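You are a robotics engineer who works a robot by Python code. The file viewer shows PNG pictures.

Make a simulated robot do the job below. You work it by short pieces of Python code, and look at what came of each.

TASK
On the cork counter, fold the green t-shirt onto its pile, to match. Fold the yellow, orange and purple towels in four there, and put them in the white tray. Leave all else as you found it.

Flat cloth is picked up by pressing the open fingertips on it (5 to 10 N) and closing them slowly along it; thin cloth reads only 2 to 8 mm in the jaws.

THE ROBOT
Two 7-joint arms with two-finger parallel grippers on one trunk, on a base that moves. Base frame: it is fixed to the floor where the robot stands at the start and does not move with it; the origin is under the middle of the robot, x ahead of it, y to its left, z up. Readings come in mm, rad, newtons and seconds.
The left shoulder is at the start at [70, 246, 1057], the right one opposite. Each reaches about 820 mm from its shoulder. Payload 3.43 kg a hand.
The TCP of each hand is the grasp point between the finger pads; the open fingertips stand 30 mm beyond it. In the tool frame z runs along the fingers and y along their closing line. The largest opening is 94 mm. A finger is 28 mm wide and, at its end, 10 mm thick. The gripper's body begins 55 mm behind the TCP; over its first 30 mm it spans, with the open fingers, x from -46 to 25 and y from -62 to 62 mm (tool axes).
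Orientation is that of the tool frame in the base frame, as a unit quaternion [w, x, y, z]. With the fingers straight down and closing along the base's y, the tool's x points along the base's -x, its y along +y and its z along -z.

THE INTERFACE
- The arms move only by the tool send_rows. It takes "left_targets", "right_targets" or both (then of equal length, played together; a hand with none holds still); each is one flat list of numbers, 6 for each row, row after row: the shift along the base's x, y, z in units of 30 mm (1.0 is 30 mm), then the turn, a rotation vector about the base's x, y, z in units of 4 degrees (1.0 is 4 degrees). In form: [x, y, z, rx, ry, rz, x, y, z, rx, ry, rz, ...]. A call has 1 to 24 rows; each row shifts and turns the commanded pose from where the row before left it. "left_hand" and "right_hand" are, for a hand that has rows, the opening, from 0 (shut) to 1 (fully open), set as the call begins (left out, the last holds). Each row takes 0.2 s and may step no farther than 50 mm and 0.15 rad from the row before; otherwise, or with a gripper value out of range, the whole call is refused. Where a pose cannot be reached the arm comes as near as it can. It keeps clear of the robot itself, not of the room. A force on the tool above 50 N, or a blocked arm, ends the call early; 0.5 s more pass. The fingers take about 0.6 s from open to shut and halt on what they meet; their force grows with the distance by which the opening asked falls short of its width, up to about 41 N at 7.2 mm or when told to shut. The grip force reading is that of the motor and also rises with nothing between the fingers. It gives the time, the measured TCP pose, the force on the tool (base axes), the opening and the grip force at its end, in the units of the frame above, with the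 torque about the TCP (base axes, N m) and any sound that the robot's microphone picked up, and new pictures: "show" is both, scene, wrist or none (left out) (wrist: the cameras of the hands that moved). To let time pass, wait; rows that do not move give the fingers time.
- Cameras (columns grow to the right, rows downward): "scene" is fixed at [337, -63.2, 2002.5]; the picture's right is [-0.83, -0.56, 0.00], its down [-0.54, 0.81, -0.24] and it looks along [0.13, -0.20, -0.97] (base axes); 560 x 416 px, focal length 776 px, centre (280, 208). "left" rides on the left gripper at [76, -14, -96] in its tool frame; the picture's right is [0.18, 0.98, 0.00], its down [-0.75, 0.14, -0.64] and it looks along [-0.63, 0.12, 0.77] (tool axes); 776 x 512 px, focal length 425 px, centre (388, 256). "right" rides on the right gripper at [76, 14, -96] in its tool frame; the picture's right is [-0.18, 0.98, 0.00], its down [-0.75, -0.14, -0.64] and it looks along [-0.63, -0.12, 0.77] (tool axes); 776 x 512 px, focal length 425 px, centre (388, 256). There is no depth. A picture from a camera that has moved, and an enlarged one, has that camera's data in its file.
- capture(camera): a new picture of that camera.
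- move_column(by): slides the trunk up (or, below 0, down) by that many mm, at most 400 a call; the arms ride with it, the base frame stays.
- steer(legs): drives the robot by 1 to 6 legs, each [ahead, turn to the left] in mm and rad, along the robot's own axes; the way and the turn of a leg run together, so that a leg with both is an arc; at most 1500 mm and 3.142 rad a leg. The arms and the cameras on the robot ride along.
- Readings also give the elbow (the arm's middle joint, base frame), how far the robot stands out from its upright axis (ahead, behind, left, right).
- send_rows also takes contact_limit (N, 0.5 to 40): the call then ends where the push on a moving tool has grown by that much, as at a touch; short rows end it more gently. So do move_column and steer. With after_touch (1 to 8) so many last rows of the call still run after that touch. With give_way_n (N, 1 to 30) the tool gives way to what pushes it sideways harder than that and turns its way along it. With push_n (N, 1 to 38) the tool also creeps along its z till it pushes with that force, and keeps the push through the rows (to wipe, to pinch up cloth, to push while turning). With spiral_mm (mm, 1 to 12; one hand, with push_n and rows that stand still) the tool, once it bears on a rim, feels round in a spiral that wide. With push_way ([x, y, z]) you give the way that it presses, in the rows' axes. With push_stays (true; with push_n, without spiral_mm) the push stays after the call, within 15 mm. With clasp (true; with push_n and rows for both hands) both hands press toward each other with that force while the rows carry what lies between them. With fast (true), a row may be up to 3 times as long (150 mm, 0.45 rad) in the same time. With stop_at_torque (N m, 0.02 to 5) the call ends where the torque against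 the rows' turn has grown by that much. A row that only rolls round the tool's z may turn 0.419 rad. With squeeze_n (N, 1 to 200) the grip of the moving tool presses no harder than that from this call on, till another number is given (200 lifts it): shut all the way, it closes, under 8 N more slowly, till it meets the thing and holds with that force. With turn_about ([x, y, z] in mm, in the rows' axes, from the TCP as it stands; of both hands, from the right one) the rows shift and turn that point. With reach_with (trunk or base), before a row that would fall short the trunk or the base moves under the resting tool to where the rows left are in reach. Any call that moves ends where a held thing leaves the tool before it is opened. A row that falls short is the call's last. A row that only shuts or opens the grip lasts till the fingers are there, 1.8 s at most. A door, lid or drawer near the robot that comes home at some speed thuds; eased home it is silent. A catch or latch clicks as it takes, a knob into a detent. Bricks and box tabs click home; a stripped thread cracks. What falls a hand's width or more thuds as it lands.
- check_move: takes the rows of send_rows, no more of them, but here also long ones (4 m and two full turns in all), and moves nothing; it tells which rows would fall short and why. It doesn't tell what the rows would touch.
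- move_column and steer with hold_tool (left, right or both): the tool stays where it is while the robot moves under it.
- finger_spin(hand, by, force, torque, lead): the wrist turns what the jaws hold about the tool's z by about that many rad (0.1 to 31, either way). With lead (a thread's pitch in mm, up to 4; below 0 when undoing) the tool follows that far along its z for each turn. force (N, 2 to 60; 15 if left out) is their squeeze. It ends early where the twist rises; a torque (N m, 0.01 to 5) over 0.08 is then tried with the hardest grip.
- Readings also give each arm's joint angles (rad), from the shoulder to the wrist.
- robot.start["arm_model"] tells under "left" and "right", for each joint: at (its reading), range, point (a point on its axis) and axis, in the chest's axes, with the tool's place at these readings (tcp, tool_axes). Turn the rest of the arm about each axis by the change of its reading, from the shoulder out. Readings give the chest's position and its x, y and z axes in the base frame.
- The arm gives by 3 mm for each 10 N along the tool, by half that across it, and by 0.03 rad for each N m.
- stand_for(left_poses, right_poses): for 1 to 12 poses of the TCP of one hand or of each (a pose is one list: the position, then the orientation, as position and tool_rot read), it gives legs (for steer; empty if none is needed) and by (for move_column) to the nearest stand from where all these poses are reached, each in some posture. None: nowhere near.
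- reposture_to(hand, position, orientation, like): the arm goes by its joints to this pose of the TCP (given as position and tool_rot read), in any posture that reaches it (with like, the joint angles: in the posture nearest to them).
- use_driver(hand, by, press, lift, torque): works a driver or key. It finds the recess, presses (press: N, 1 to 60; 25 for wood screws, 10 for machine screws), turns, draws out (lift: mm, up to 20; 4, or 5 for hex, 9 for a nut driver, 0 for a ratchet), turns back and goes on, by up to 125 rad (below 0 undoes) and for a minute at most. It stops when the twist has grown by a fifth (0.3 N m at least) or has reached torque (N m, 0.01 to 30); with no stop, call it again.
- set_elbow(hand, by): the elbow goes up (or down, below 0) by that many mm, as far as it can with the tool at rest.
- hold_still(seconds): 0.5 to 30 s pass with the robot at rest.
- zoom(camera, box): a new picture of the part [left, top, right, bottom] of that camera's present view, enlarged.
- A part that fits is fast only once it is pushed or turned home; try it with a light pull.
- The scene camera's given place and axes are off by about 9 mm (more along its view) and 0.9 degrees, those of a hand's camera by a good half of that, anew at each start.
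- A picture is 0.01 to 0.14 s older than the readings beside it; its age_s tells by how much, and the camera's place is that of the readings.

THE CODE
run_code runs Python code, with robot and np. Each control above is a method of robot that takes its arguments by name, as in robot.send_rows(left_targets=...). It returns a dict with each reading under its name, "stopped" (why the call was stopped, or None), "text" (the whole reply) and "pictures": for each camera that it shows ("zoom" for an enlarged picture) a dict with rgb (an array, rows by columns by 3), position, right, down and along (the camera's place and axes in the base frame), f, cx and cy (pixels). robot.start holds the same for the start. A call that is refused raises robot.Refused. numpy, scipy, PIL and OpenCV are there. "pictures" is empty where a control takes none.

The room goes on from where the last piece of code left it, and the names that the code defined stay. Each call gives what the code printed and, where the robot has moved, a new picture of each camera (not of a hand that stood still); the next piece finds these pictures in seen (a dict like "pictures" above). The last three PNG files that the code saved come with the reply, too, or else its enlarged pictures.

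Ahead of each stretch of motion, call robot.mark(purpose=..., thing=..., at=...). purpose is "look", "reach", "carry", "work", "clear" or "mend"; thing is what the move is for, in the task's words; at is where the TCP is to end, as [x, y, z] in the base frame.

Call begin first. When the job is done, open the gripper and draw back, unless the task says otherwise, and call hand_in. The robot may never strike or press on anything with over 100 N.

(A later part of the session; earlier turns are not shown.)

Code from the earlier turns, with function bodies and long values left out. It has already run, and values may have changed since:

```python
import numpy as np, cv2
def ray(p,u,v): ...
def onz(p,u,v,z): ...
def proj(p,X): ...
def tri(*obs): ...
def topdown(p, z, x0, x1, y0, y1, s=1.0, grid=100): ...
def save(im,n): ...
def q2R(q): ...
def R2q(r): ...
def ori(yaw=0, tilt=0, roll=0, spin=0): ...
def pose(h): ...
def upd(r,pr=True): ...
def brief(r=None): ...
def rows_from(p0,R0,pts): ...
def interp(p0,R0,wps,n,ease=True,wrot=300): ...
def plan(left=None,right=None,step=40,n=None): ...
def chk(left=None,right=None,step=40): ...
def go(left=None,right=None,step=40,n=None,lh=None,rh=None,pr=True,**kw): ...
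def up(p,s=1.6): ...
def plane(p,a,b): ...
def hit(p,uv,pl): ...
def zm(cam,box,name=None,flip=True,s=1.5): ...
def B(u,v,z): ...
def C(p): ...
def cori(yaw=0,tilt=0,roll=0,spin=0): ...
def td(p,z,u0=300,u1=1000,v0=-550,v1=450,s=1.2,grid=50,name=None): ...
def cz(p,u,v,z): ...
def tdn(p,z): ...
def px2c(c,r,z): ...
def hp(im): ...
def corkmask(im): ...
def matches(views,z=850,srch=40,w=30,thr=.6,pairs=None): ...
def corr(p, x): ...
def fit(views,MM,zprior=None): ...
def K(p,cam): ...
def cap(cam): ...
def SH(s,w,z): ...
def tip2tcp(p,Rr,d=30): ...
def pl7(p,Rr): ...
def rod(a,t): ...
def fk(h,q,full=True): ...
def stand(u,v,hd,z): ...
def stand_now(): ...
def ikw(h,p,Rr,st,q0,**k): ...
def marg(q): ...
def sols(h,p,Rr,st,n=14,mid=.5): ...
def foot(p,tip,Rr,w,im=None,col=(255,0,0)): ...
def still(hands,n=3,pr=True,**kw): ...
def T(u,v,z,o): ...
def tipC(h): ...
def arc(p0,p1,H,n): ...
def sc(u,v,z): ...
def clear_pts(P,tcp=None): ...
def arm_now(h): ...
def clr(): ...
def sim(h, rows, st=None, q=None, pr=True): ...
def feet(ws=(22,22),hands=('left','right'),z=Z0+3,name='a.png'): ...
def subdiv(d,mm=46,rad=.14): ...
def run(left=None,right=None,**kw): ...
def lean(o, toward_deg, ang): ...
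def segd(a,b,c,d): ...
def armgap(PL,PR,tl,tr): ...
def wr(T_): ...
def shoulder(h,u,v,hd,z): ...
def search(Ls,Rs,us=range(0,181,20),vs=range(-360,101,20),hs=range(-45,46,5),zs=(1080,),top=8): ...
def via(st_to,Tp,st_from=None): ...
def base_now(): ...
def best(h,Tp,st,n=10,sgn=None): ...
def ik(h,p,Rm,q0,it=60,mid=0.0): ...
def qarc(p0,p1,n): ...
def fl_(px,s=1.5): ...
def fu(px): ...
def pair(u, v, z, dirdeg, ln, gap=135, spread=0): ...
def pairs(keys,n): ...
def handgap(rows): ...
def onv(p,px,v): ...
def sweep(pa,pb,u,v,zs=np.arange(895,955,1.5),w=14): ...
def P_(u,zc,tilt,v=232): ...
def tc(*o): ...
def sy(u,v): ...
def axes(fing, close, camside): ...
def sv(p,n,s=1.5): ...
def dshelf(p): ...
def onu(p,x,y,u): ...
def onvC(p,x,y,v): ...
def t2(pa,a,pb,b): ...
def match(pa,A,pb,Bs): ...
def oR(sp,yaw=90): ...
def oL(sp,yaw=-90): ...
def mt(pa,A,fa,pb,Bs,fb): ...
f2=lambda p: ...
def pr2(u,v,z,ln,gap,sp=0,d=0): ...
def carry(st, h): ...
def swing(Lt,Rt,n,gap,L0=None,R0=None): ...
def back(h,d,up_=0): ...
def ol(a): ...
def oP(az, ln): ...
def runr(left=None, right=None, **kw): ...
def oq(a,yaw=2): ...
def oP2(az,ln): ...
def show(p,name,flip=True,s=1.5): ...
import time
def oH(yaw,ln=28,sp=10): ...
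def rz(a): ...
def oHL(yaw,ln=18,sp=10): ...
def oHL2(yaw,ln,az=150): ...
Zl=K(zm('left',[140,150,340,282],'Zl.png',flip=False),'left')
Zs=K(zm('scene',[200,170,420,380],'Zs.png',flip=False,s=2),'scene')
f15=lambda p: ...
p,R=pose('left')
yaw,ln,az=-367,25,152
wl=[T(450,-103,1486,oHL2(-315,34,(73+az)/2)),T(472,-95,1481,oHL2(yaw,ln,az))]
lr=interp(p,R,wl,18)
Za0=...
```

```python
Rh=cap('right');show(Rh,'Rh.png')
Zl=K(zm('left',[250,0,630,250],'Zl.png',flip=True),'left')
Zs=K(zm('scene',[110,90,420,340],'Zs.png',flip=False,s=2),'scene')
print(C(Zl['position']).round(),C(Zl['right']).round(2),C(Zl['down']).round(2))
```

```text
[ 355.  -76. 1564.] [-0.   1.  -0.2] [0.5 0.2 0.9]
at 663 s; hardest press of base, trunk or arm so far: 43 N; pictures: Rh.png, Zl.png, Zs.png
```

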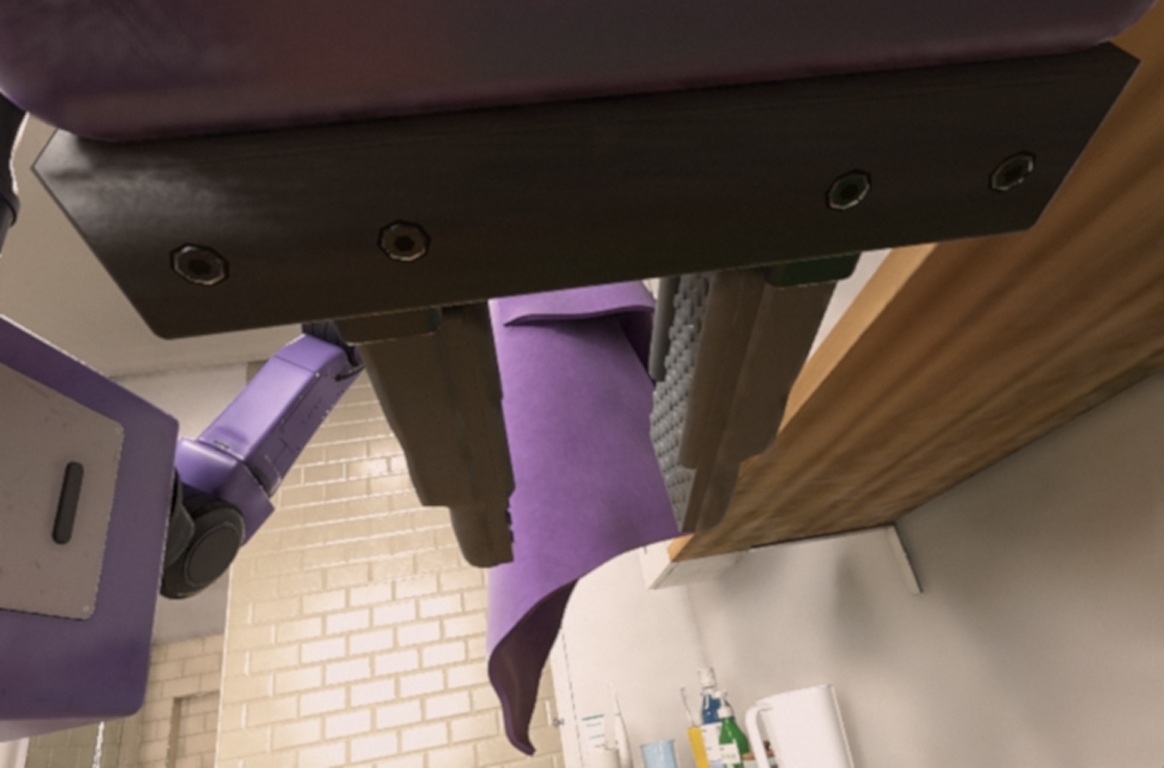

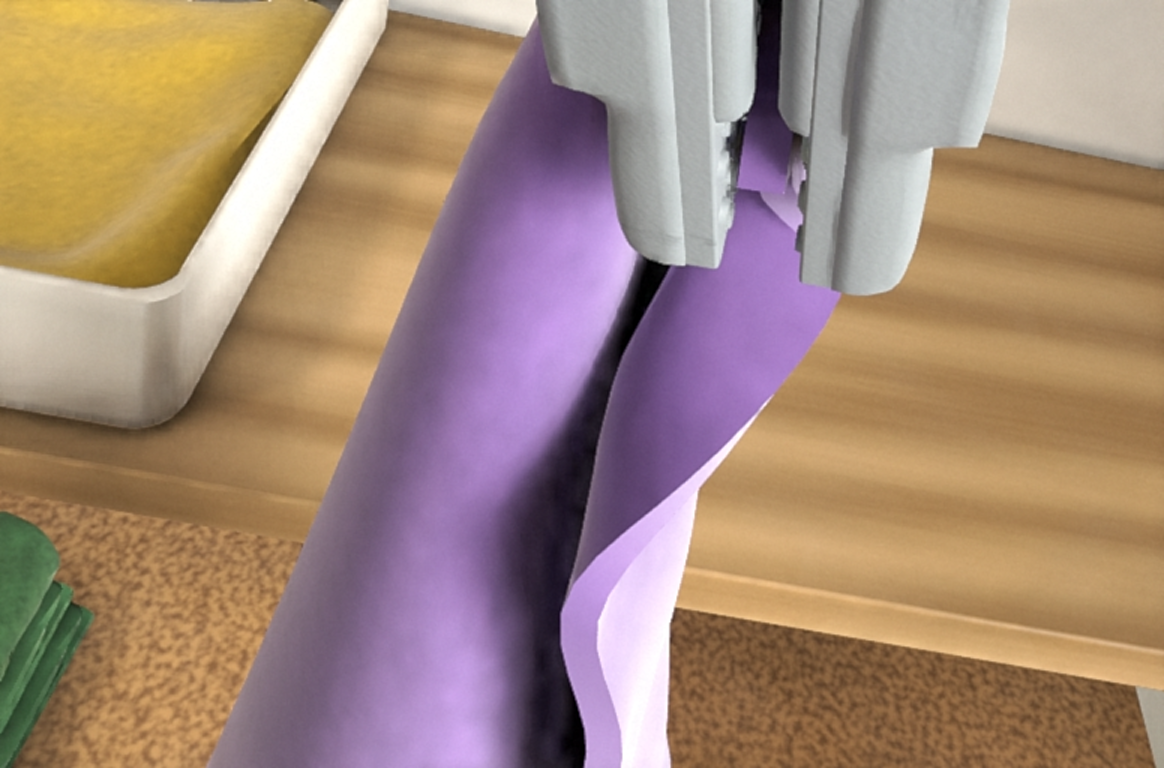

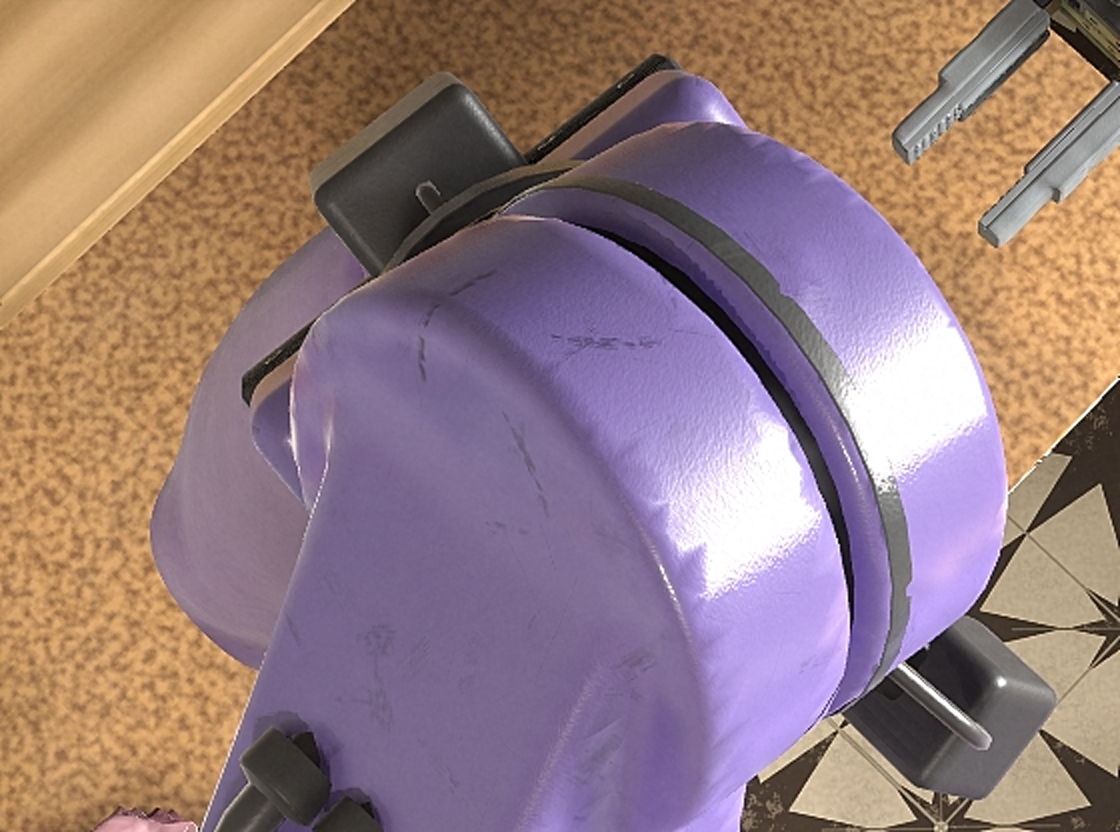

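```python
p,R=pose('left')
wl=[T(462,-105,1490,oHL2(-305,40,112)),T(450,-115,1500,oHL2(-255,55,108))]
lr=interp(p,R,wl,20);sim('left',lr);print(handgap(lr))
if runr(left=lr,check=True):
    robot.mark(purpose='mend',thing='purple towel',at=list(map(float,wl[-1][0])))
    runr(left=lr);clr()
    upd(robot.hold_still(seconds=3),False);time.sleep(3)
    Za0=K(zm('right',[200,0,600,264],'Za.png'),'right')
    Zs=K(zm('scene',[200,130,420,340],'Zs.png',flip=False,s=2),'scene')
```

```text
left err 0 margin 0.17 gaps [169, 166, 163, 160, 158, 157, 156, 156, 156, 157, 158, 159, 160, 161, 163, 165, 168, 171, 175, 177] elbow end [ 341.  301. 1403.] [2.19, 0.66, 1.96, 1.59, 1.6, 1.55, -0.35]
hand: shelf gap 127, lowest z 1501
20 every row is in reach
t 667.0 stopped: None | sound: None
  l [ 418.  -170.3 1516.9] F [-1.1  3.1 -2.4] w 6.6 g 33.2 elb [ 403.  222. 1387.] j [2.08, 0.62, 2.1, 1.6, 1.46, 1.63, -0.35]
  r [ 389.  -417.2 1080.5] F [-1.4  0.1  5.9] w 35.5 g 0.0 elb [  25. -584. 1209.] j [1.28, 1.12, 1.57, 1.52, 0.18, -1.5, -1.35]
  tips [ 449.7 -114.8 1499.9] [ 459.6 -310.  1074.4]
   left elbow [ 356.  292. 1386.] wrist [ 394.   58. 1624.] shelf gap [274. 185. 178.]
   right elbow [ 130. -570. 1209.] wrist [ 451. -525. 1120.] shelf gap [447. 140. 142.]
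at 674 s; hardest press of base, trunk or arm so far: 43 N; pictures: scene, left, Za.png, Zs.png
```

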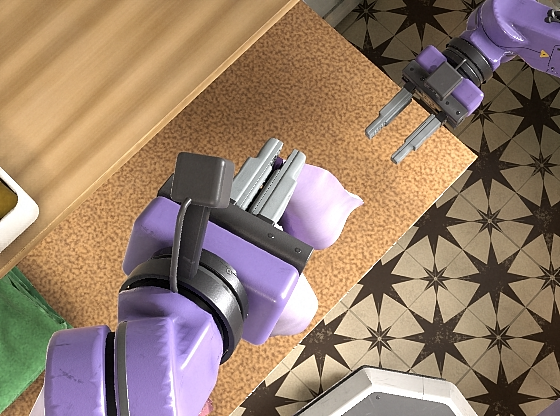

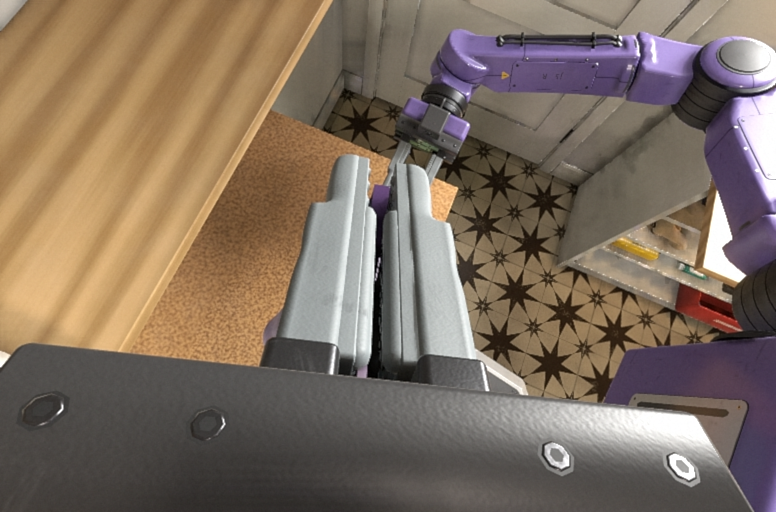

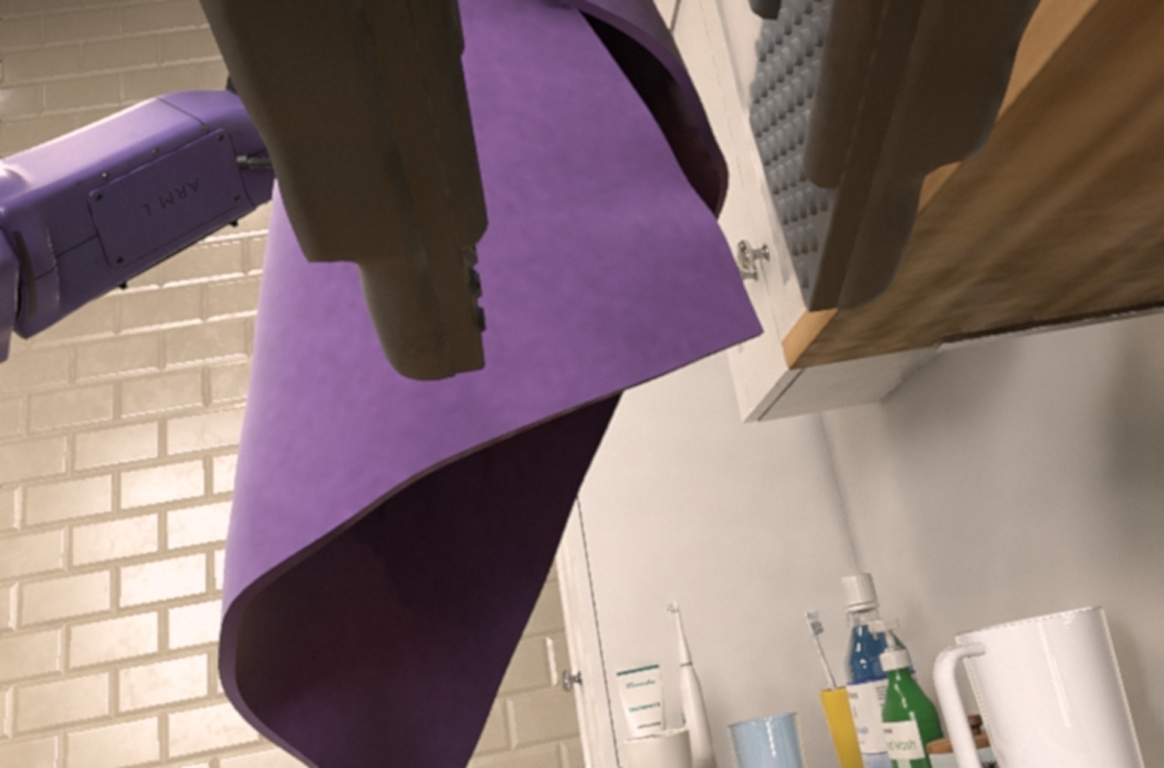

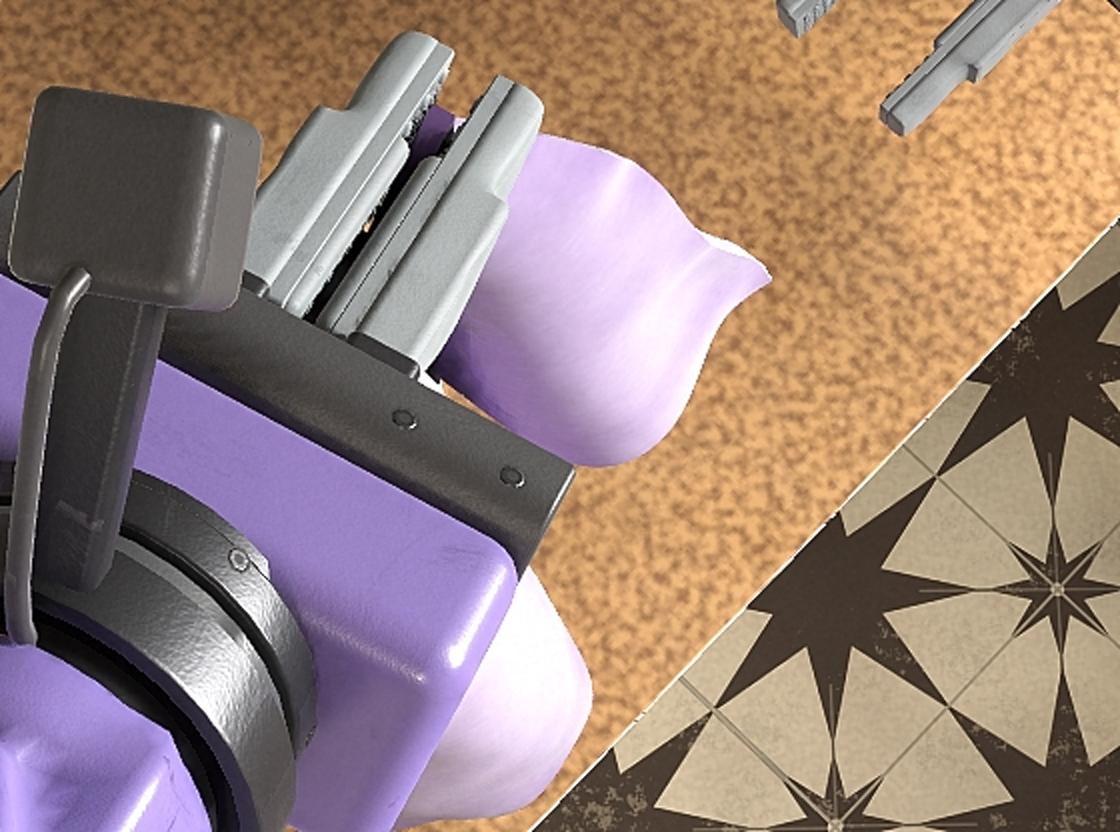

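```python
tl=tipC('left')
print([(onvC(Za0,*fl_((762,333)),v).round().tolist(),int(np.linalg.norm(onvC(Za0,*fl_((762,333)),v)-tl))) for v in (-180,-160,-140,-120)])
p,R=pose('left')
Lt=T(358,-115,1432,R)
lr=interp(p,R,[Lt],18);sim('left',lr)
pre=T(440,-215,1052,oR(80,128))
rr=interp(*pose('right'),[pre],18);q=sim('right',rr);print(handgap(rr))
for az in (140,150):
    o=oR(80,az);f=C(o.apply([0,0,1]));c=np.array([392,-145,1030.]);tip=c+26*f+[0,0,15]
    r2=interp(*pre,[T(*(tip-50*f),o),T(*tip,o)],8);sim('right',r2,q=q);print(handgap(r2))
runr(left=lr,right=rr,check=True)
```

```text
[([503.0, -180.0, 1089.0], 419), ([508.0, -160.0, 1093.0], 413), ([513.0, -140.0, 1098.0], 408), ([517.0, -120.0, 1102.0], 403)]
left err 0 margin 0.38 gaps [180, 186, 192, 199, 205, 211, 217, 224, 230, 236, 243, 249, 256, 262, 264, 264, 264, 263] elbow end [ 352.  325. 1361.] [1.99, 0.75, 2.18, 2.05, 1.45, 1.53, -0.01]
right err 0 margin 0.56 gaps [135, 129, 122, 116, 110, 104, 98, 93, 87, 83, 78, 74, 70, 66, 63, 60, 58, 57] elbow end [ 261. -466. 1184.] [1.32, 0.53, 1.5, 1.04, 0.49, -2.3, -1.07]
hand: shelf gap 79, lowest z 972
right err 0 margin 0.5 gaps [57, 57, 58, 58, 63, 72, 82, 88] elbow end [ 270. -447. 1172.] [1.28, 0.46, 1.5, 1.28, 0.31, -2.12, -1.14]
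hand: shelf gap 81, lowest z 960
right err 0 margin 0.18 gaps [55, 53, 51, 49, 49, 55, 68, 76] elbow end [ 295. -412. 1200.] [1.42, 0.31, 1.27, 1.15, 0.57, -2.34, -1.15]
hand: shelf gap 80, lowest z 960
18 every row is in reach
at 678 s; hardest press of base, trunk or arm so far: 43 N; pictures: scene
```

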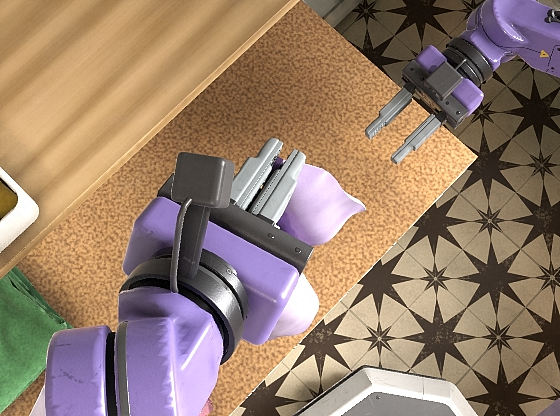

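```python
Lt=T(342,-115,1435,R)
lr=interp(p,R,[Lt],20);sim('left',lr)
pre=T(448,-222,1052,oR(80,128))
rr=interp(*pose('right'),[pre],20);q=sim('right',rr);print(handgap(rr))
if runr(left=lr,right=rr,check=True):
    robot.mark(purpose='reach',thing='purple towel',at=list(map(float,T(380,-135,1045,oR(80,142))[0])))
    runr(left=lr,right=rr,rh=46/94);clr()
    upd(robot.hold_still(seconds=3),False);time.sleep(3)
    Za0=K(zm('right',[200,0,600,264],'Za.png'),'right')
    Zs=K(zm('scene',[270,130,490,340],'Zs.png',flip=False,s=2),'scene')
```

```text
left err 0 margin 0.37 gaps [180, 186, 193, 199, 205, 212, 218, 225, 231, 237, 244, 250, 257, 263, 268, 268, 267, 267, 268, 268] elbow end [ 350.  324. 1366.] [2.02, 0.74, 2.2, 2.07, 1.46, 1.54, 0.03]
right err 0 margin 0.49 gaps [135, 129, 123, 117, 111, 105, 100, 94, 89, 84, 79, 75, 71, 67, 64, 61, 58, 56, 54, 53] elbow end [ 266. -459. 1184.] [1.32, 0.5, 1.5, 0.97, 0.54, -2.37, -1.03]
hand: shelf gap 74, lowest z 972
20 every row is in reach
t 684.6 stopped: None | sound: None
  l [ 311.5 -150.9 1452. ] F [-1.5  2.9 -1.8] w 6.8 g 32.8 elb [ 404.  253. 1365.] j [2.01, 0.74, 2.21, 2.07, 1.45, 1.55, 0.04]
  r [ 413.9 -325.9 1057.5] F [-1.5  1.   4.7] w 45.4 g 0.0 elb [ 179. -500. 1187.] j [1.34, 0.5, 1.47, 0.97, 0.55, -2.37, -1.04]
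  tips [ 341.5 -115.1 1435. ] [ 448.1 -221.8 1052.2]
   left elbow [ 352.  323. 1365.] wrist [ 286.   58. 1560.] shelf gap [266. 269. 300.]
   right elbow [ 267. -459. 1187.] wrist [ 582. -392. 1091.] shelf gap [310.  53.  55.]
at 689 s; hardest press of base, trunk or arm so far: 43 N; pictures: scene, right, left, Za.png, Zs.png
```

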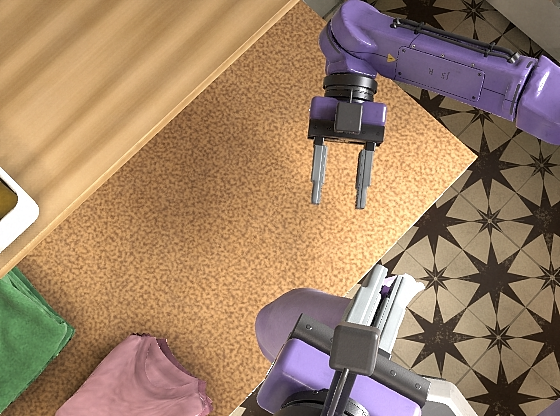

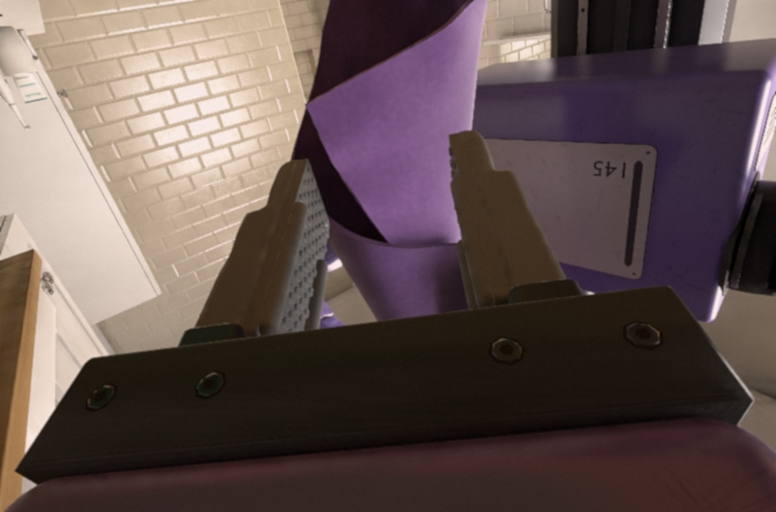

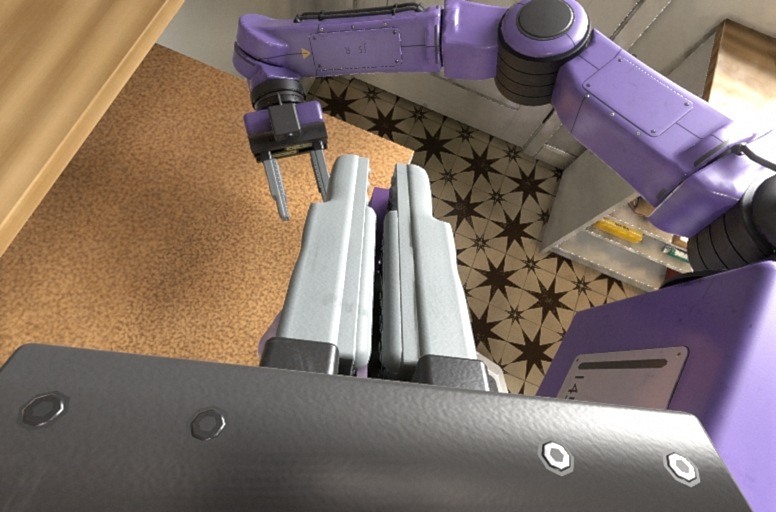

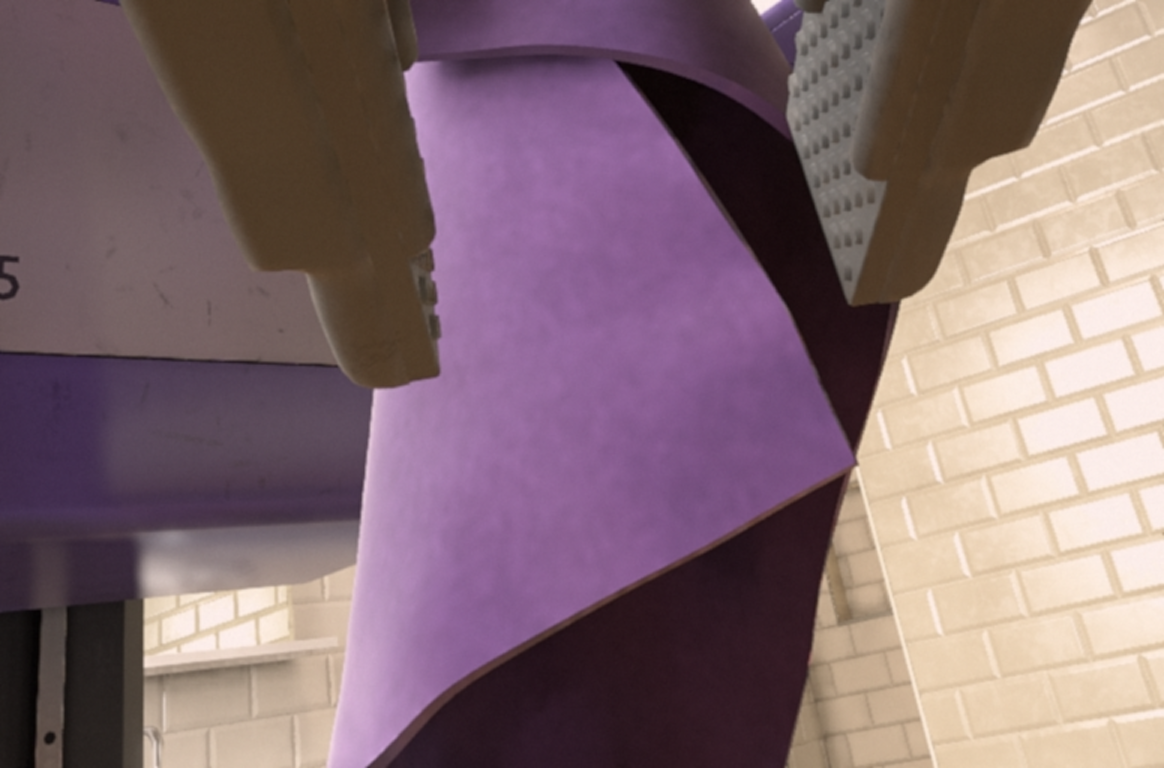

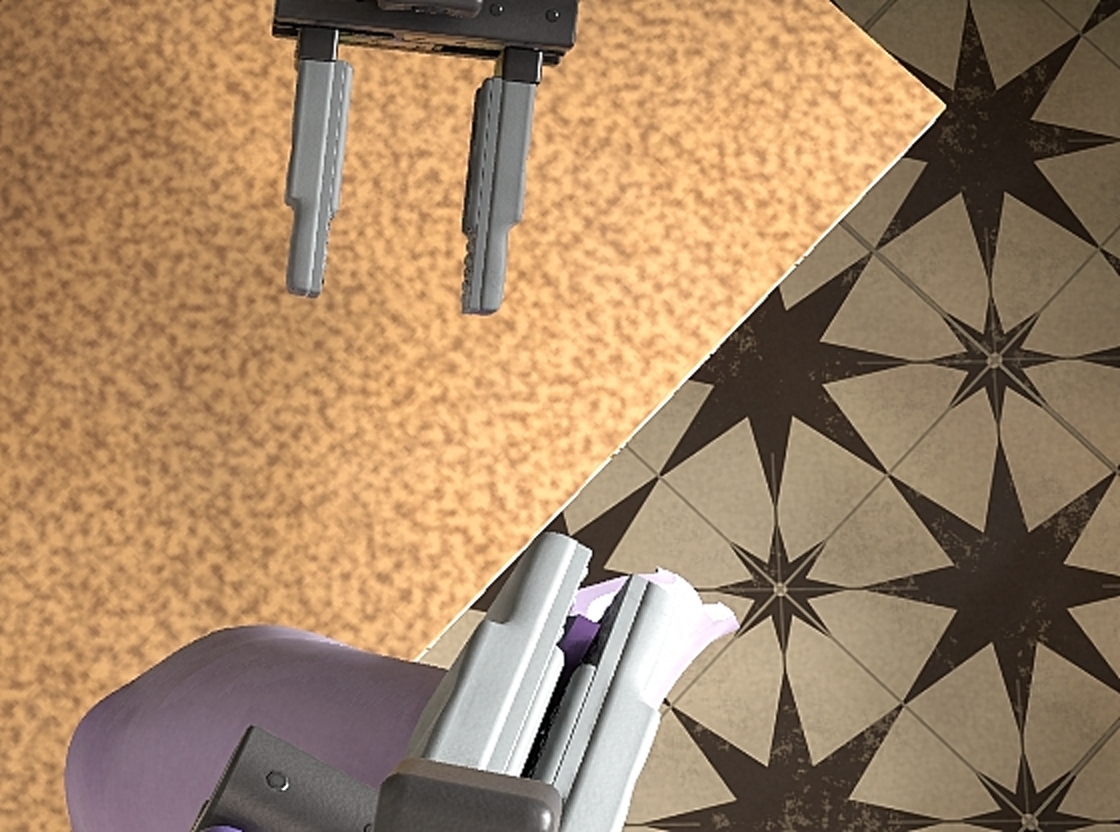

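```python
tl=tipC('left');print(C(Za0['position']))
for px in [(855,465),(750,525),(600,605),(450,693),(790,310),(700,175),(615,62)]:
    print(px,[(onvC(Za0,*fl_(px),v).round().tolist(),int(np.linalg.norm(onvC(Za0,*fl_(px),v)-tl))) for v in (-170,-140,-110,-80)])
print('upper hem',mt(Za0,[(560,50),(680,68),(780,130),(897,305),(865,430)],fl_,Zs,[(440,665),(330,640),(250,627),(190,645),(120,690),(75,725),(66,780)],f2))
```

```text
[ 525.2 -342.8 1001.8]
(855, 465) [([446.0, -170.0, 1027.0], 424), ([432.0, -140.0, 1031.0], 414), ([419.0, -110.0, 1036.0], 406), ([405.0, -80.0, 1040.0], 401)]
(750, 525) [([427.0, -170.0, 1023.0], 424), ([410.0, -140.0, 1027.0], 414), ([393.0, -110.0, 1030.0], 407), ([376.0, -80.0, 1034.0], 403)]
(600, 605) [([397.0, -170.0, 1017.0], 424), ([375.0, -140.0, 1020.0], 416), ([353.0, -110.0, 1023.0], 412), ([331.0, -80.0, 1026.0], 410)]
(450, 693) [([364.0, -170.0, 1010.0], 428), ([336.0, -140.0, 1012.0], 423), ([308.0, -110.0, 1013.0], 422), ([280.0, -80.0, 1015.0], 426)]
(790, 310) [([442.0, -170.0, 1051.0], 400), ([428.0, -140.0, 1060.0], 385), ([413.0, -110.0, 1068.0], 373), ([399.0, -80.0, 1077.0], 364)]
(700, 175) [([432.0, -170.0, 1078.0], 372), ([416.0, -140.0, 1091.0], 352), ([400.0, -110.0, 1104.0], 335), ([384.0, -80.0, 1117.0], 321)]
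(615, 62) [([420.0, -170.0, 1105.0], 343), ([402.0, -140.0, 1123.0], 318), ([384.0, -110.0, 1141.0], 296), ([365.0, -80.0, 1159.0], 278)]
upper hem [([376.0, -121.0, 1144.0], 0.3), ([399.0, -107.0, 1133.0], 0.1), ([412.0, -89.0, 1116.0], 0.2), ([421.0, -70.0, 1072.0], 0.1), ([418.0, -99.0, 1043.0], 0.2)]
at 689 s; hardest press of base, trunk or arm so far: 43 N; pictures: none, as the robot has not moved
```

```python
p,R=pose('left')
Lt=T(292,-125,1435,R)
lr=interp(p,R,[Lt],14);sim('left',lr)
c=np.array([372,-125,1035.])
for az in (150,158,165):
    o=oR(80,az);f=C(o.apply([0,0,1]));tip=c+24*f+[0,0,15]
    pre=T(*(tip-62*f+[0,-12,0]),o)
    rr=interp(*pose('right'),[pre],14);print(az,(tip-62*f).round());q=sim('right',rr);print(handgap(rr));sim('right',interp(*pre,[T(*tip,o)],4),q=q)
    runr(left=lr,right=rr,check=True)
```

```text
left err 0 margin 0.33 gaps [266, 267, 268, 269, 269, 270, 271, 272, 273, 274, 275, 276, 277, 277] elbow end [ 349.  309. 1384.] [2.08, 0.68, 2.24, 2.13, 1.44, 1.57, 0.19]
150 [ 404. -144. 1057.]
right err 0 margin 0.22 gaps [51, 50, 50, 49, 48, 47, 47, 46, 46, 45, 45, 45, 44, 44] elbow end [ 304. -393. 1208.] [1.45, 0.24, 1.24, 0.94, 0.84, -2.64, -0.96]
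hand: shelf gap 74, lowest z 973
right err 0 margin 0.32 gaps [50, 62, 75, 83] elbow end [ 293. -417. 1201.] [1.42, 0.33, 1.29, 1.26, 0.48, -2.21, -1.2]
14 every row is in reach
158 [ 407. -139. 1057.]
right err 839 margin 0.0 gaps [51, 49, 48, 46, 45, 44, 43, 42, 41, 41, 40, 334, 338, 345] elbow end [ 189. -199. 1029.] [0.45, -0.4, 2.57, 0.37, 2.33, -2.86, 3.0]
hand: shelf gap 74, lowest z 973
right err 903 margin 0.0 gaps [362, 359, 381, 375] elbow end [ 168. -219. 1008.] [0.36, -0.31, 2.57, 0.52, 2.61, -2.86, 2.94]
14 right hand would fall short: row 12, 13 (row 12: joint 6 at its end (1 is at the shoulder); short by 6.0 mm and 0.035 rad; no clear posture reaches the last pose from here; it does with the base 100.0 mm ahead and 0.0 to the left; it does with the tool turned by [0.035, -0.017, -0.262] rad about the base axes; with reach_with the robot looks for a place from which the rows are in reach)
165 [ 408. -135. 1057.]
right err 858 margin 0.0 gaps [50, 48, 46, 44, 43, 42, 41, 39, 338, 341, 326, 359, 325, 351] elbow end [ 215. -204. 1048.] [0.58, -0.4, 2.57, 0.14, 2.42, -2.86, 3.0]
hand: shelf gap 73, lowest z 973
right err 853 margin 0.0 gaps [329, 333, 369, 352] elbow end [ 181. -221. 1015.] [0.42, -0.31, 2.57, 0.51, 2.69, -2.86, 2.99]
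14 right hand would fall short: row 8, 9, 10, 11, 12, 13, 14 (row 8: joint 6 at its end (1 is at the shoulder); short by 4.0 mm and 0.035 rad; no clear posture reaches the last pose from here; it does with the base 100.0 mm ahead and 0.0 to the left; it does with the tool turned by [-0.052, -0.175, -0.175] rad about the base axes; with reach_with the robot looks for a place from which the rows are in reach)
at 689 s; hardest press of base, trunk or arm so far: 43 N; pictures: scene
```

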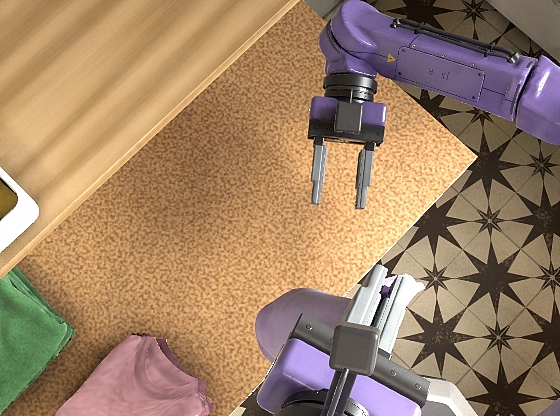

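```python
Lt=T(292,-88,1435,R)
lr=interp(p,R,[Lt],12);sim('left',lr)
c=np.array([372,-88,1035.])
o=oR(80,150);f=C(o.apply([0,0,1]));tip=c+24*f+[0,0,15]
pre=T(*(tip-68*f+[0,-8,0]),o)
rr=interp(*pose('right'),[pre],12);q=sim('right',rr);print(handgap(rr))
if runr(left=lr,right=rr,check=True):
    runr(left=lr,right=rr);clr()
    upd(robot.hold_still(seconds=2.5),False);time.sleep(3)
    Za0=K(zm('right',[200,0,600,264],'Za.png'),'right')
    Zs=K(zm('scene',[240,200,470,416],'Zs.png',flip=False,s=2),'scene')
```

```text
left err 0 margin 0.26 gaps [266, 268, 269, 270, 271, 272, 274, 275, 276, 277, 279, 279] elbow end [ 338.  340. 1369.] [2.04, 0.8, 2.3, 2.18, 1.51, 1.6, 0.12]
right err 0 margin 0.24 gaps [51, 50, 49, 47, 46, 45, 44, 44, 43, 42, 42, 41] elbow end [ 308. -368. 1191.] [1.38, 0.16, 1.38, 0.87, 0.75, -2.63, -0.89]
hand: shelf gap 74, lowest z 973
12 every row is in reach
t 692.1 stopped: None | sound: None
  l [ 268.2 -116.1 1451.9] F [-1.4  3.1 -2.2] w 6.8 g 33.5 elb [ 387.  281. 1373.] j [2.1, 0.83, 2.25, 2.17, 1.56, 1.55, 0.12]
  r [ 404.  -209.1 1063.1] F [-1.   1.2  3.5] w 45.4 g 0.0 elb [ 235. -418. 1186.] j [1.36, 0.16, 1.42, 0.87, 0.73, -2.64, -0.86]
  tips [ 292.5  -88.7 1434.8] [ 409.7 -117.2 1058. ]
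   left elbow [ 330.  347. 1373.] wrist [ 236.   84. 1560.] shelf gap [289. 292. 347.]
   right elbow [ 307. -369. 1187.] wrist [ 597. -226. 1096.] shelf gap [270.  42.  44.]
at 696 s; hardest press of base, trunk or arm so far: 43 N; pictures: scene, right, left, Za.png, Zs.png
```

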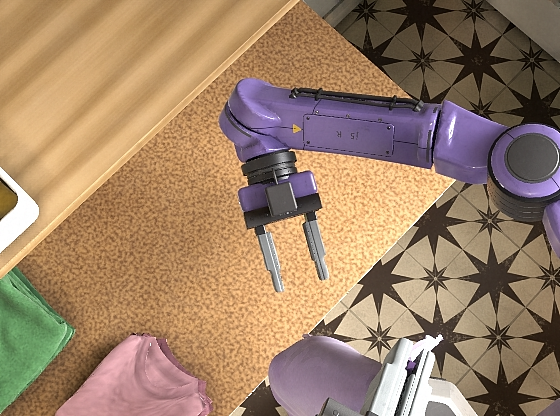

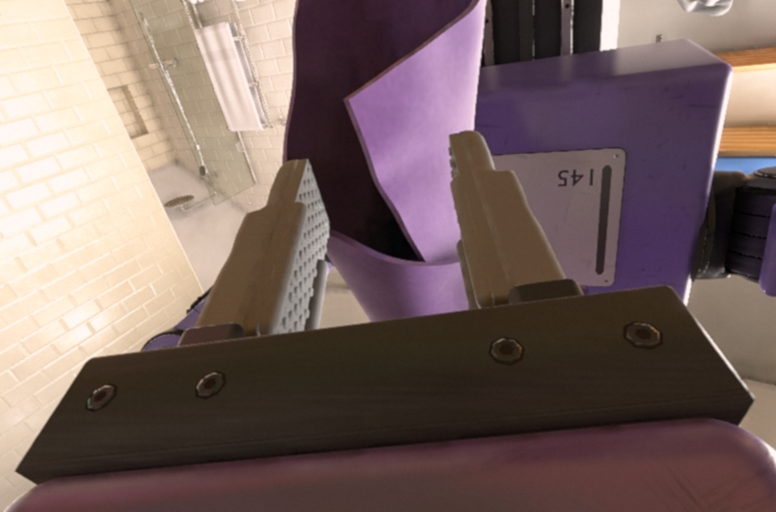

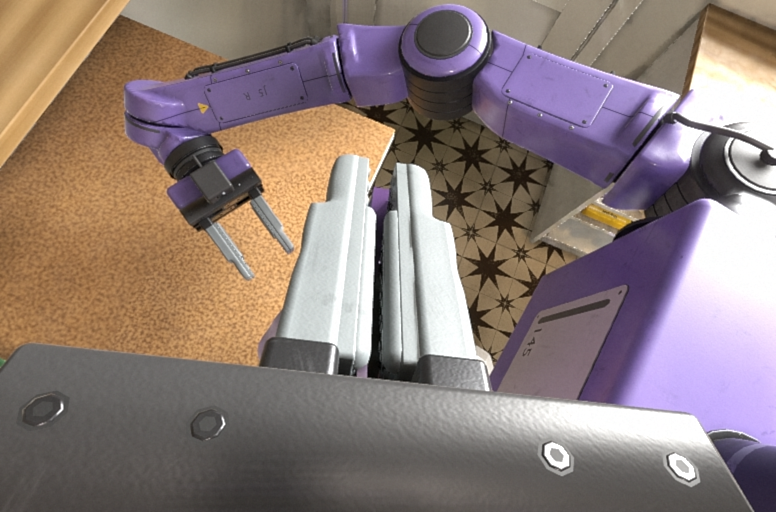

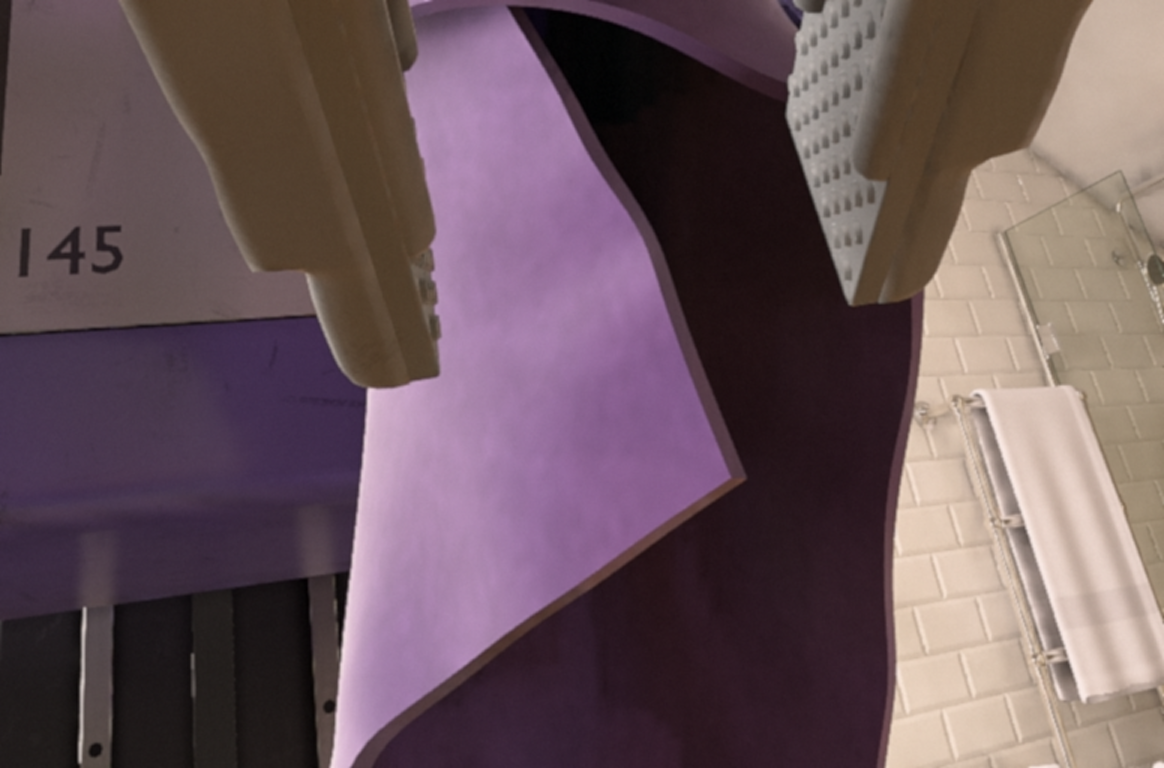

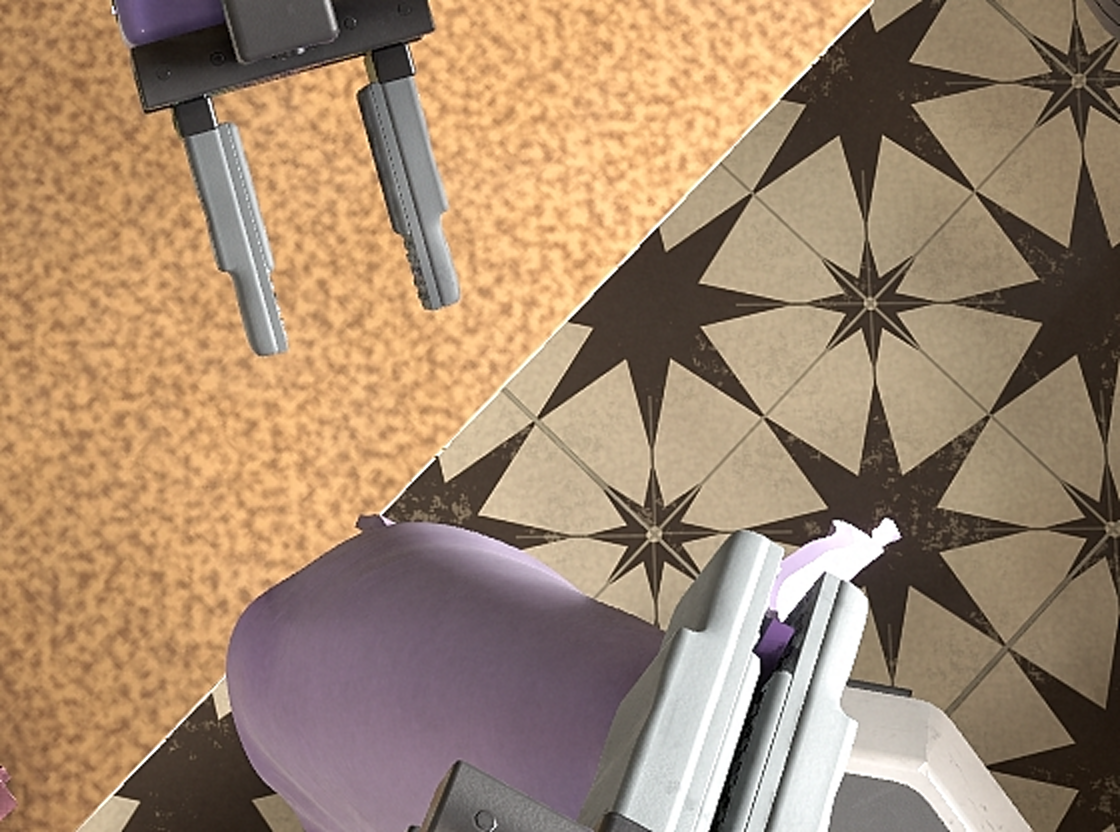

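```python
X,e=tc((Za0,*fl_((738,478))),(Zs,*f2((368,519))));print(X,e)
p,R=pose('right');print('in tool',R.inv().apply(B(*X)-p))
o=oR(76,150);f=C(o.apply([0,0,1]));upv=-C(o.apply([1,0,0]));n_=np.array([np.cos(np.radians(60)),np.sin(np.radians(60)),0])
tip=X+25*f+14*upv-5*n_;print(tip)
gR=T(*tip,o)
rr=interp(p,R,[T(*(tip-35*f),o),gR],7);sim('right',rr)
if runr(right=rr,check=True):
    runr(right=rr,rh=40/94)
    Zb=K(zm('right',[200,0,600,264],'Zb.png'),'right')
    Zs=K(zm('scene',[240,240,420,400],'Zs.png',flip=False,s=2),'scene')
```

```text
[ 366.5  -76.6 1036.7] [2.4, 2.4]
in tool [ 11.1 -13.3  90.5]
[ 340.1  -67.1 1044.2]
right err 0 margin 0.3 gaps [43, 46, 50, 56, 67, 78, 84] elbow end [ 292. -404. 1173.] [1.3, 0.29, 1.5, 1.31, 0.22, -2.09, -1.11]
7 every row is in reach
t 697.8 stopped: None | sound: None
  l [ 268.3 -115.8 1451.9] F [-1.1  3.2 -2.2] w 6.8 g 33.1 elb [ 387.  281. 1374.] j [2.09, 0.83, 2.25, 2.18, 1.56, 1.55, 0.12]
  r [ 343.9 -146.5 1051.5] F [-1.3  1.5  3.5] w 40.5 g 0.0 elb [ 213. -450. 1171.] j [1.29, 0.29, 1.51, 1.31, 0.21, -2.09, -1.1]
  tips [ 292.5  -88.4 1434.8] [ 339.6  -66.7 1044.4]
at 698 s; hardest press of base, trunk or arm so far: 43 N; pictures: scene, right, Zb.png, Zs.png
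```

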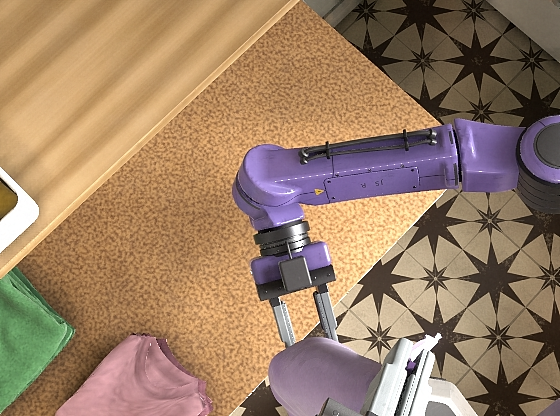

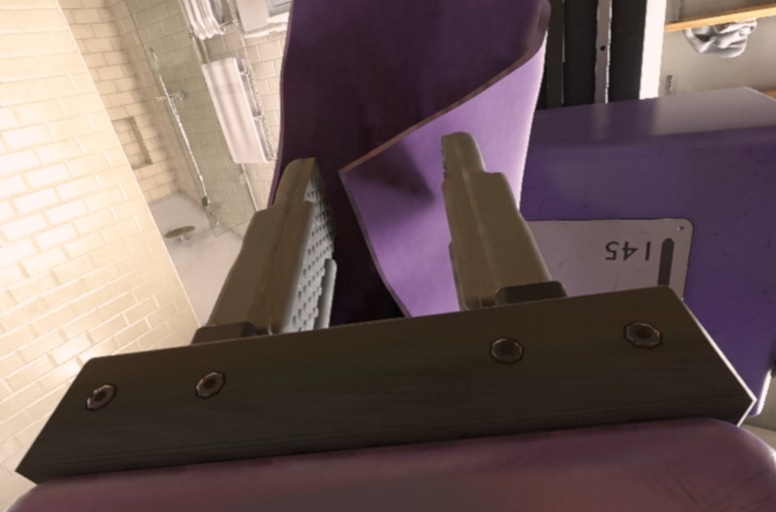

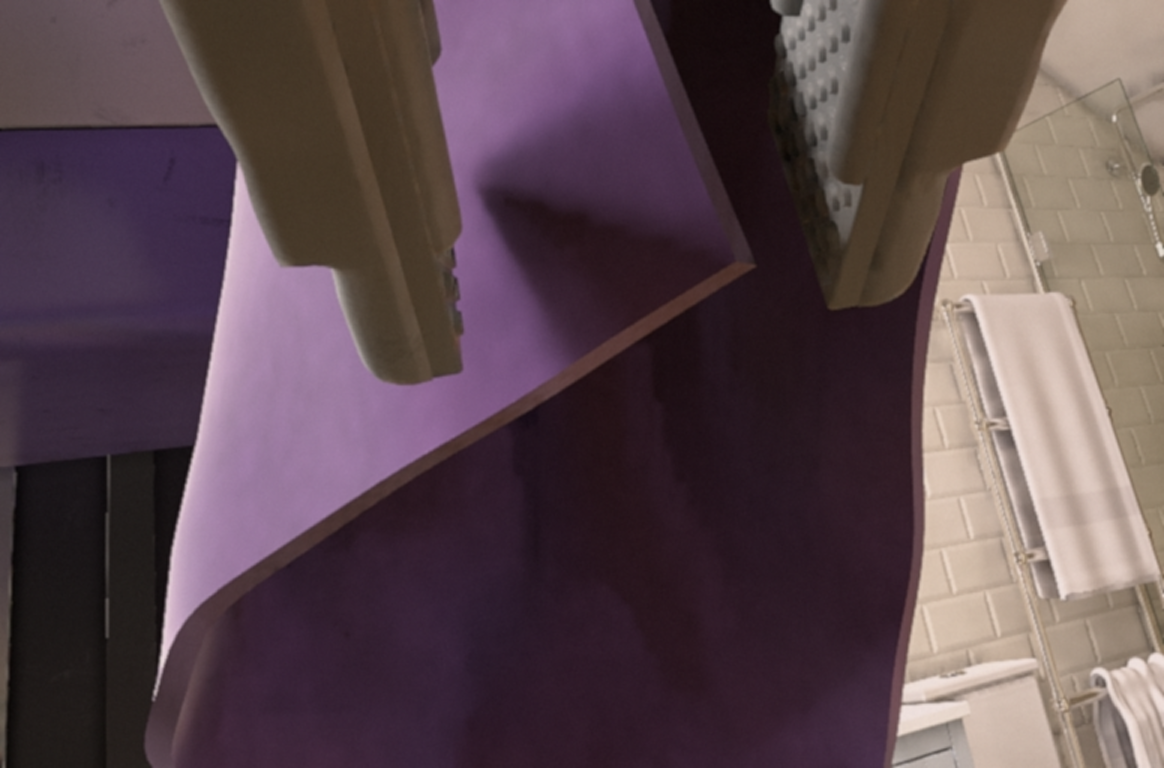

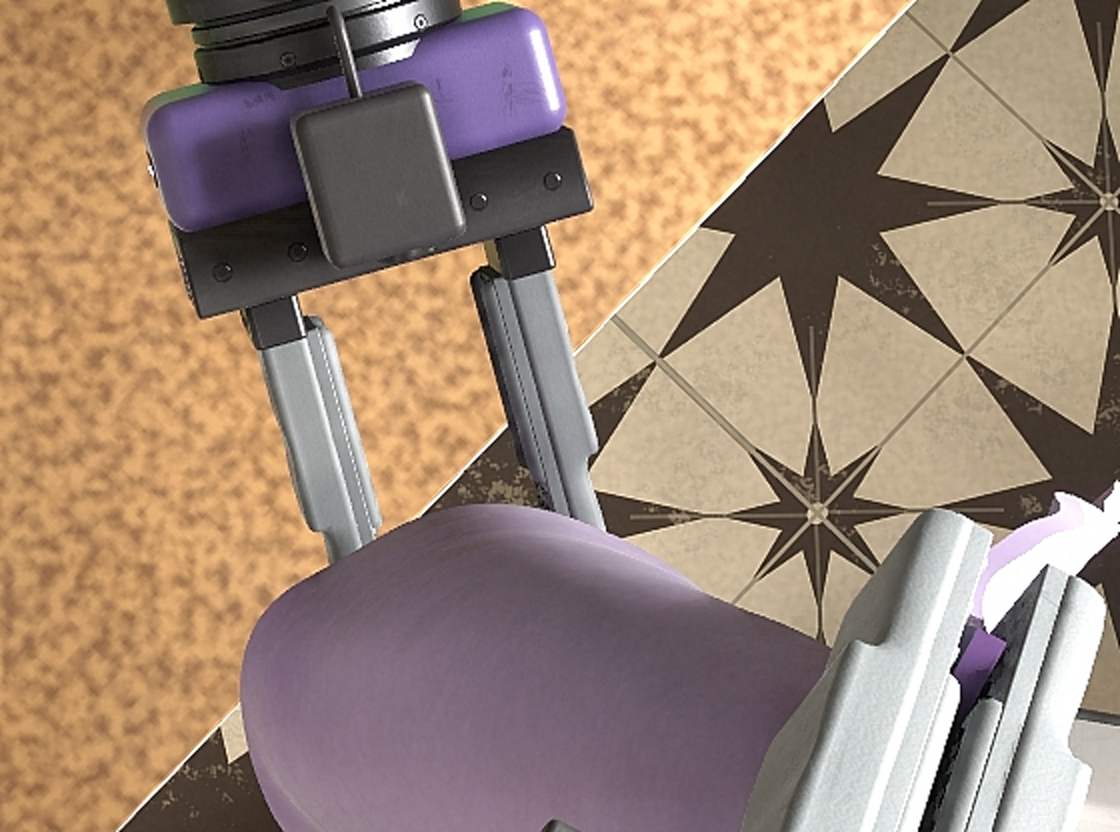

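```python
p,R=pose('right')
o_,d_=ray(Zb,*fl_((745,265)));ol=R.inv().apply(o_-p);dl=R.inv().apply(d_)
print([ (ol+dl*(z-ol[2])/dl[2]).round(1).tolist() for z in (0,5,10,15,20)])
print(t2(Za0,(738,478),Zb,(745,265)))
t1=(p+R.apply([0,-4,2]),R);t2_=(p+R.apply([0,-6,6]),R)
runr(right=[t1,t2_,t2_,t2_],rh=0,squeeze_n=32)
Zb=K(zm('right',[200,0,600,264],'Zb.png'),'right')
```

```text
[[22.5, -7.1, 0.0], [19.9, -8.1, 5.0], [17.4, -9.2, 10.0], [14.8, -10.2, 15.0], [12.2, -11.2, 20.0]]
(array([ 330.4,  -42.9, 1043.4]), array([1.5, 1.5]))
t 699.8 stopped: None | sound: None
  l [ 268.3 -115.9 1451.9] F [-1.3  3.  -2.1] w 6.8 g 33.3 elb [ 387.  281. 1374.] j [2.09, 0.83, 2.25, 2.18, 1.56, 1.55, 0.12]
  r [ 343.9 -138.4 1049.9] F [-1.5  1.1  3.9] w 2.5 g 41.1 elb [ 215. -446. 1170.] j [1.29, 0.27, 1.51, 1.31, 0.19, -2.07, -1.11]
  tips [ 292.6  -88.5 1434.8] [ 338.1  -58.9 1042.6]
at 700 s; hardest press of base, trunk or arm so far: 43 N; pictures: scene, right, Zb.png
```

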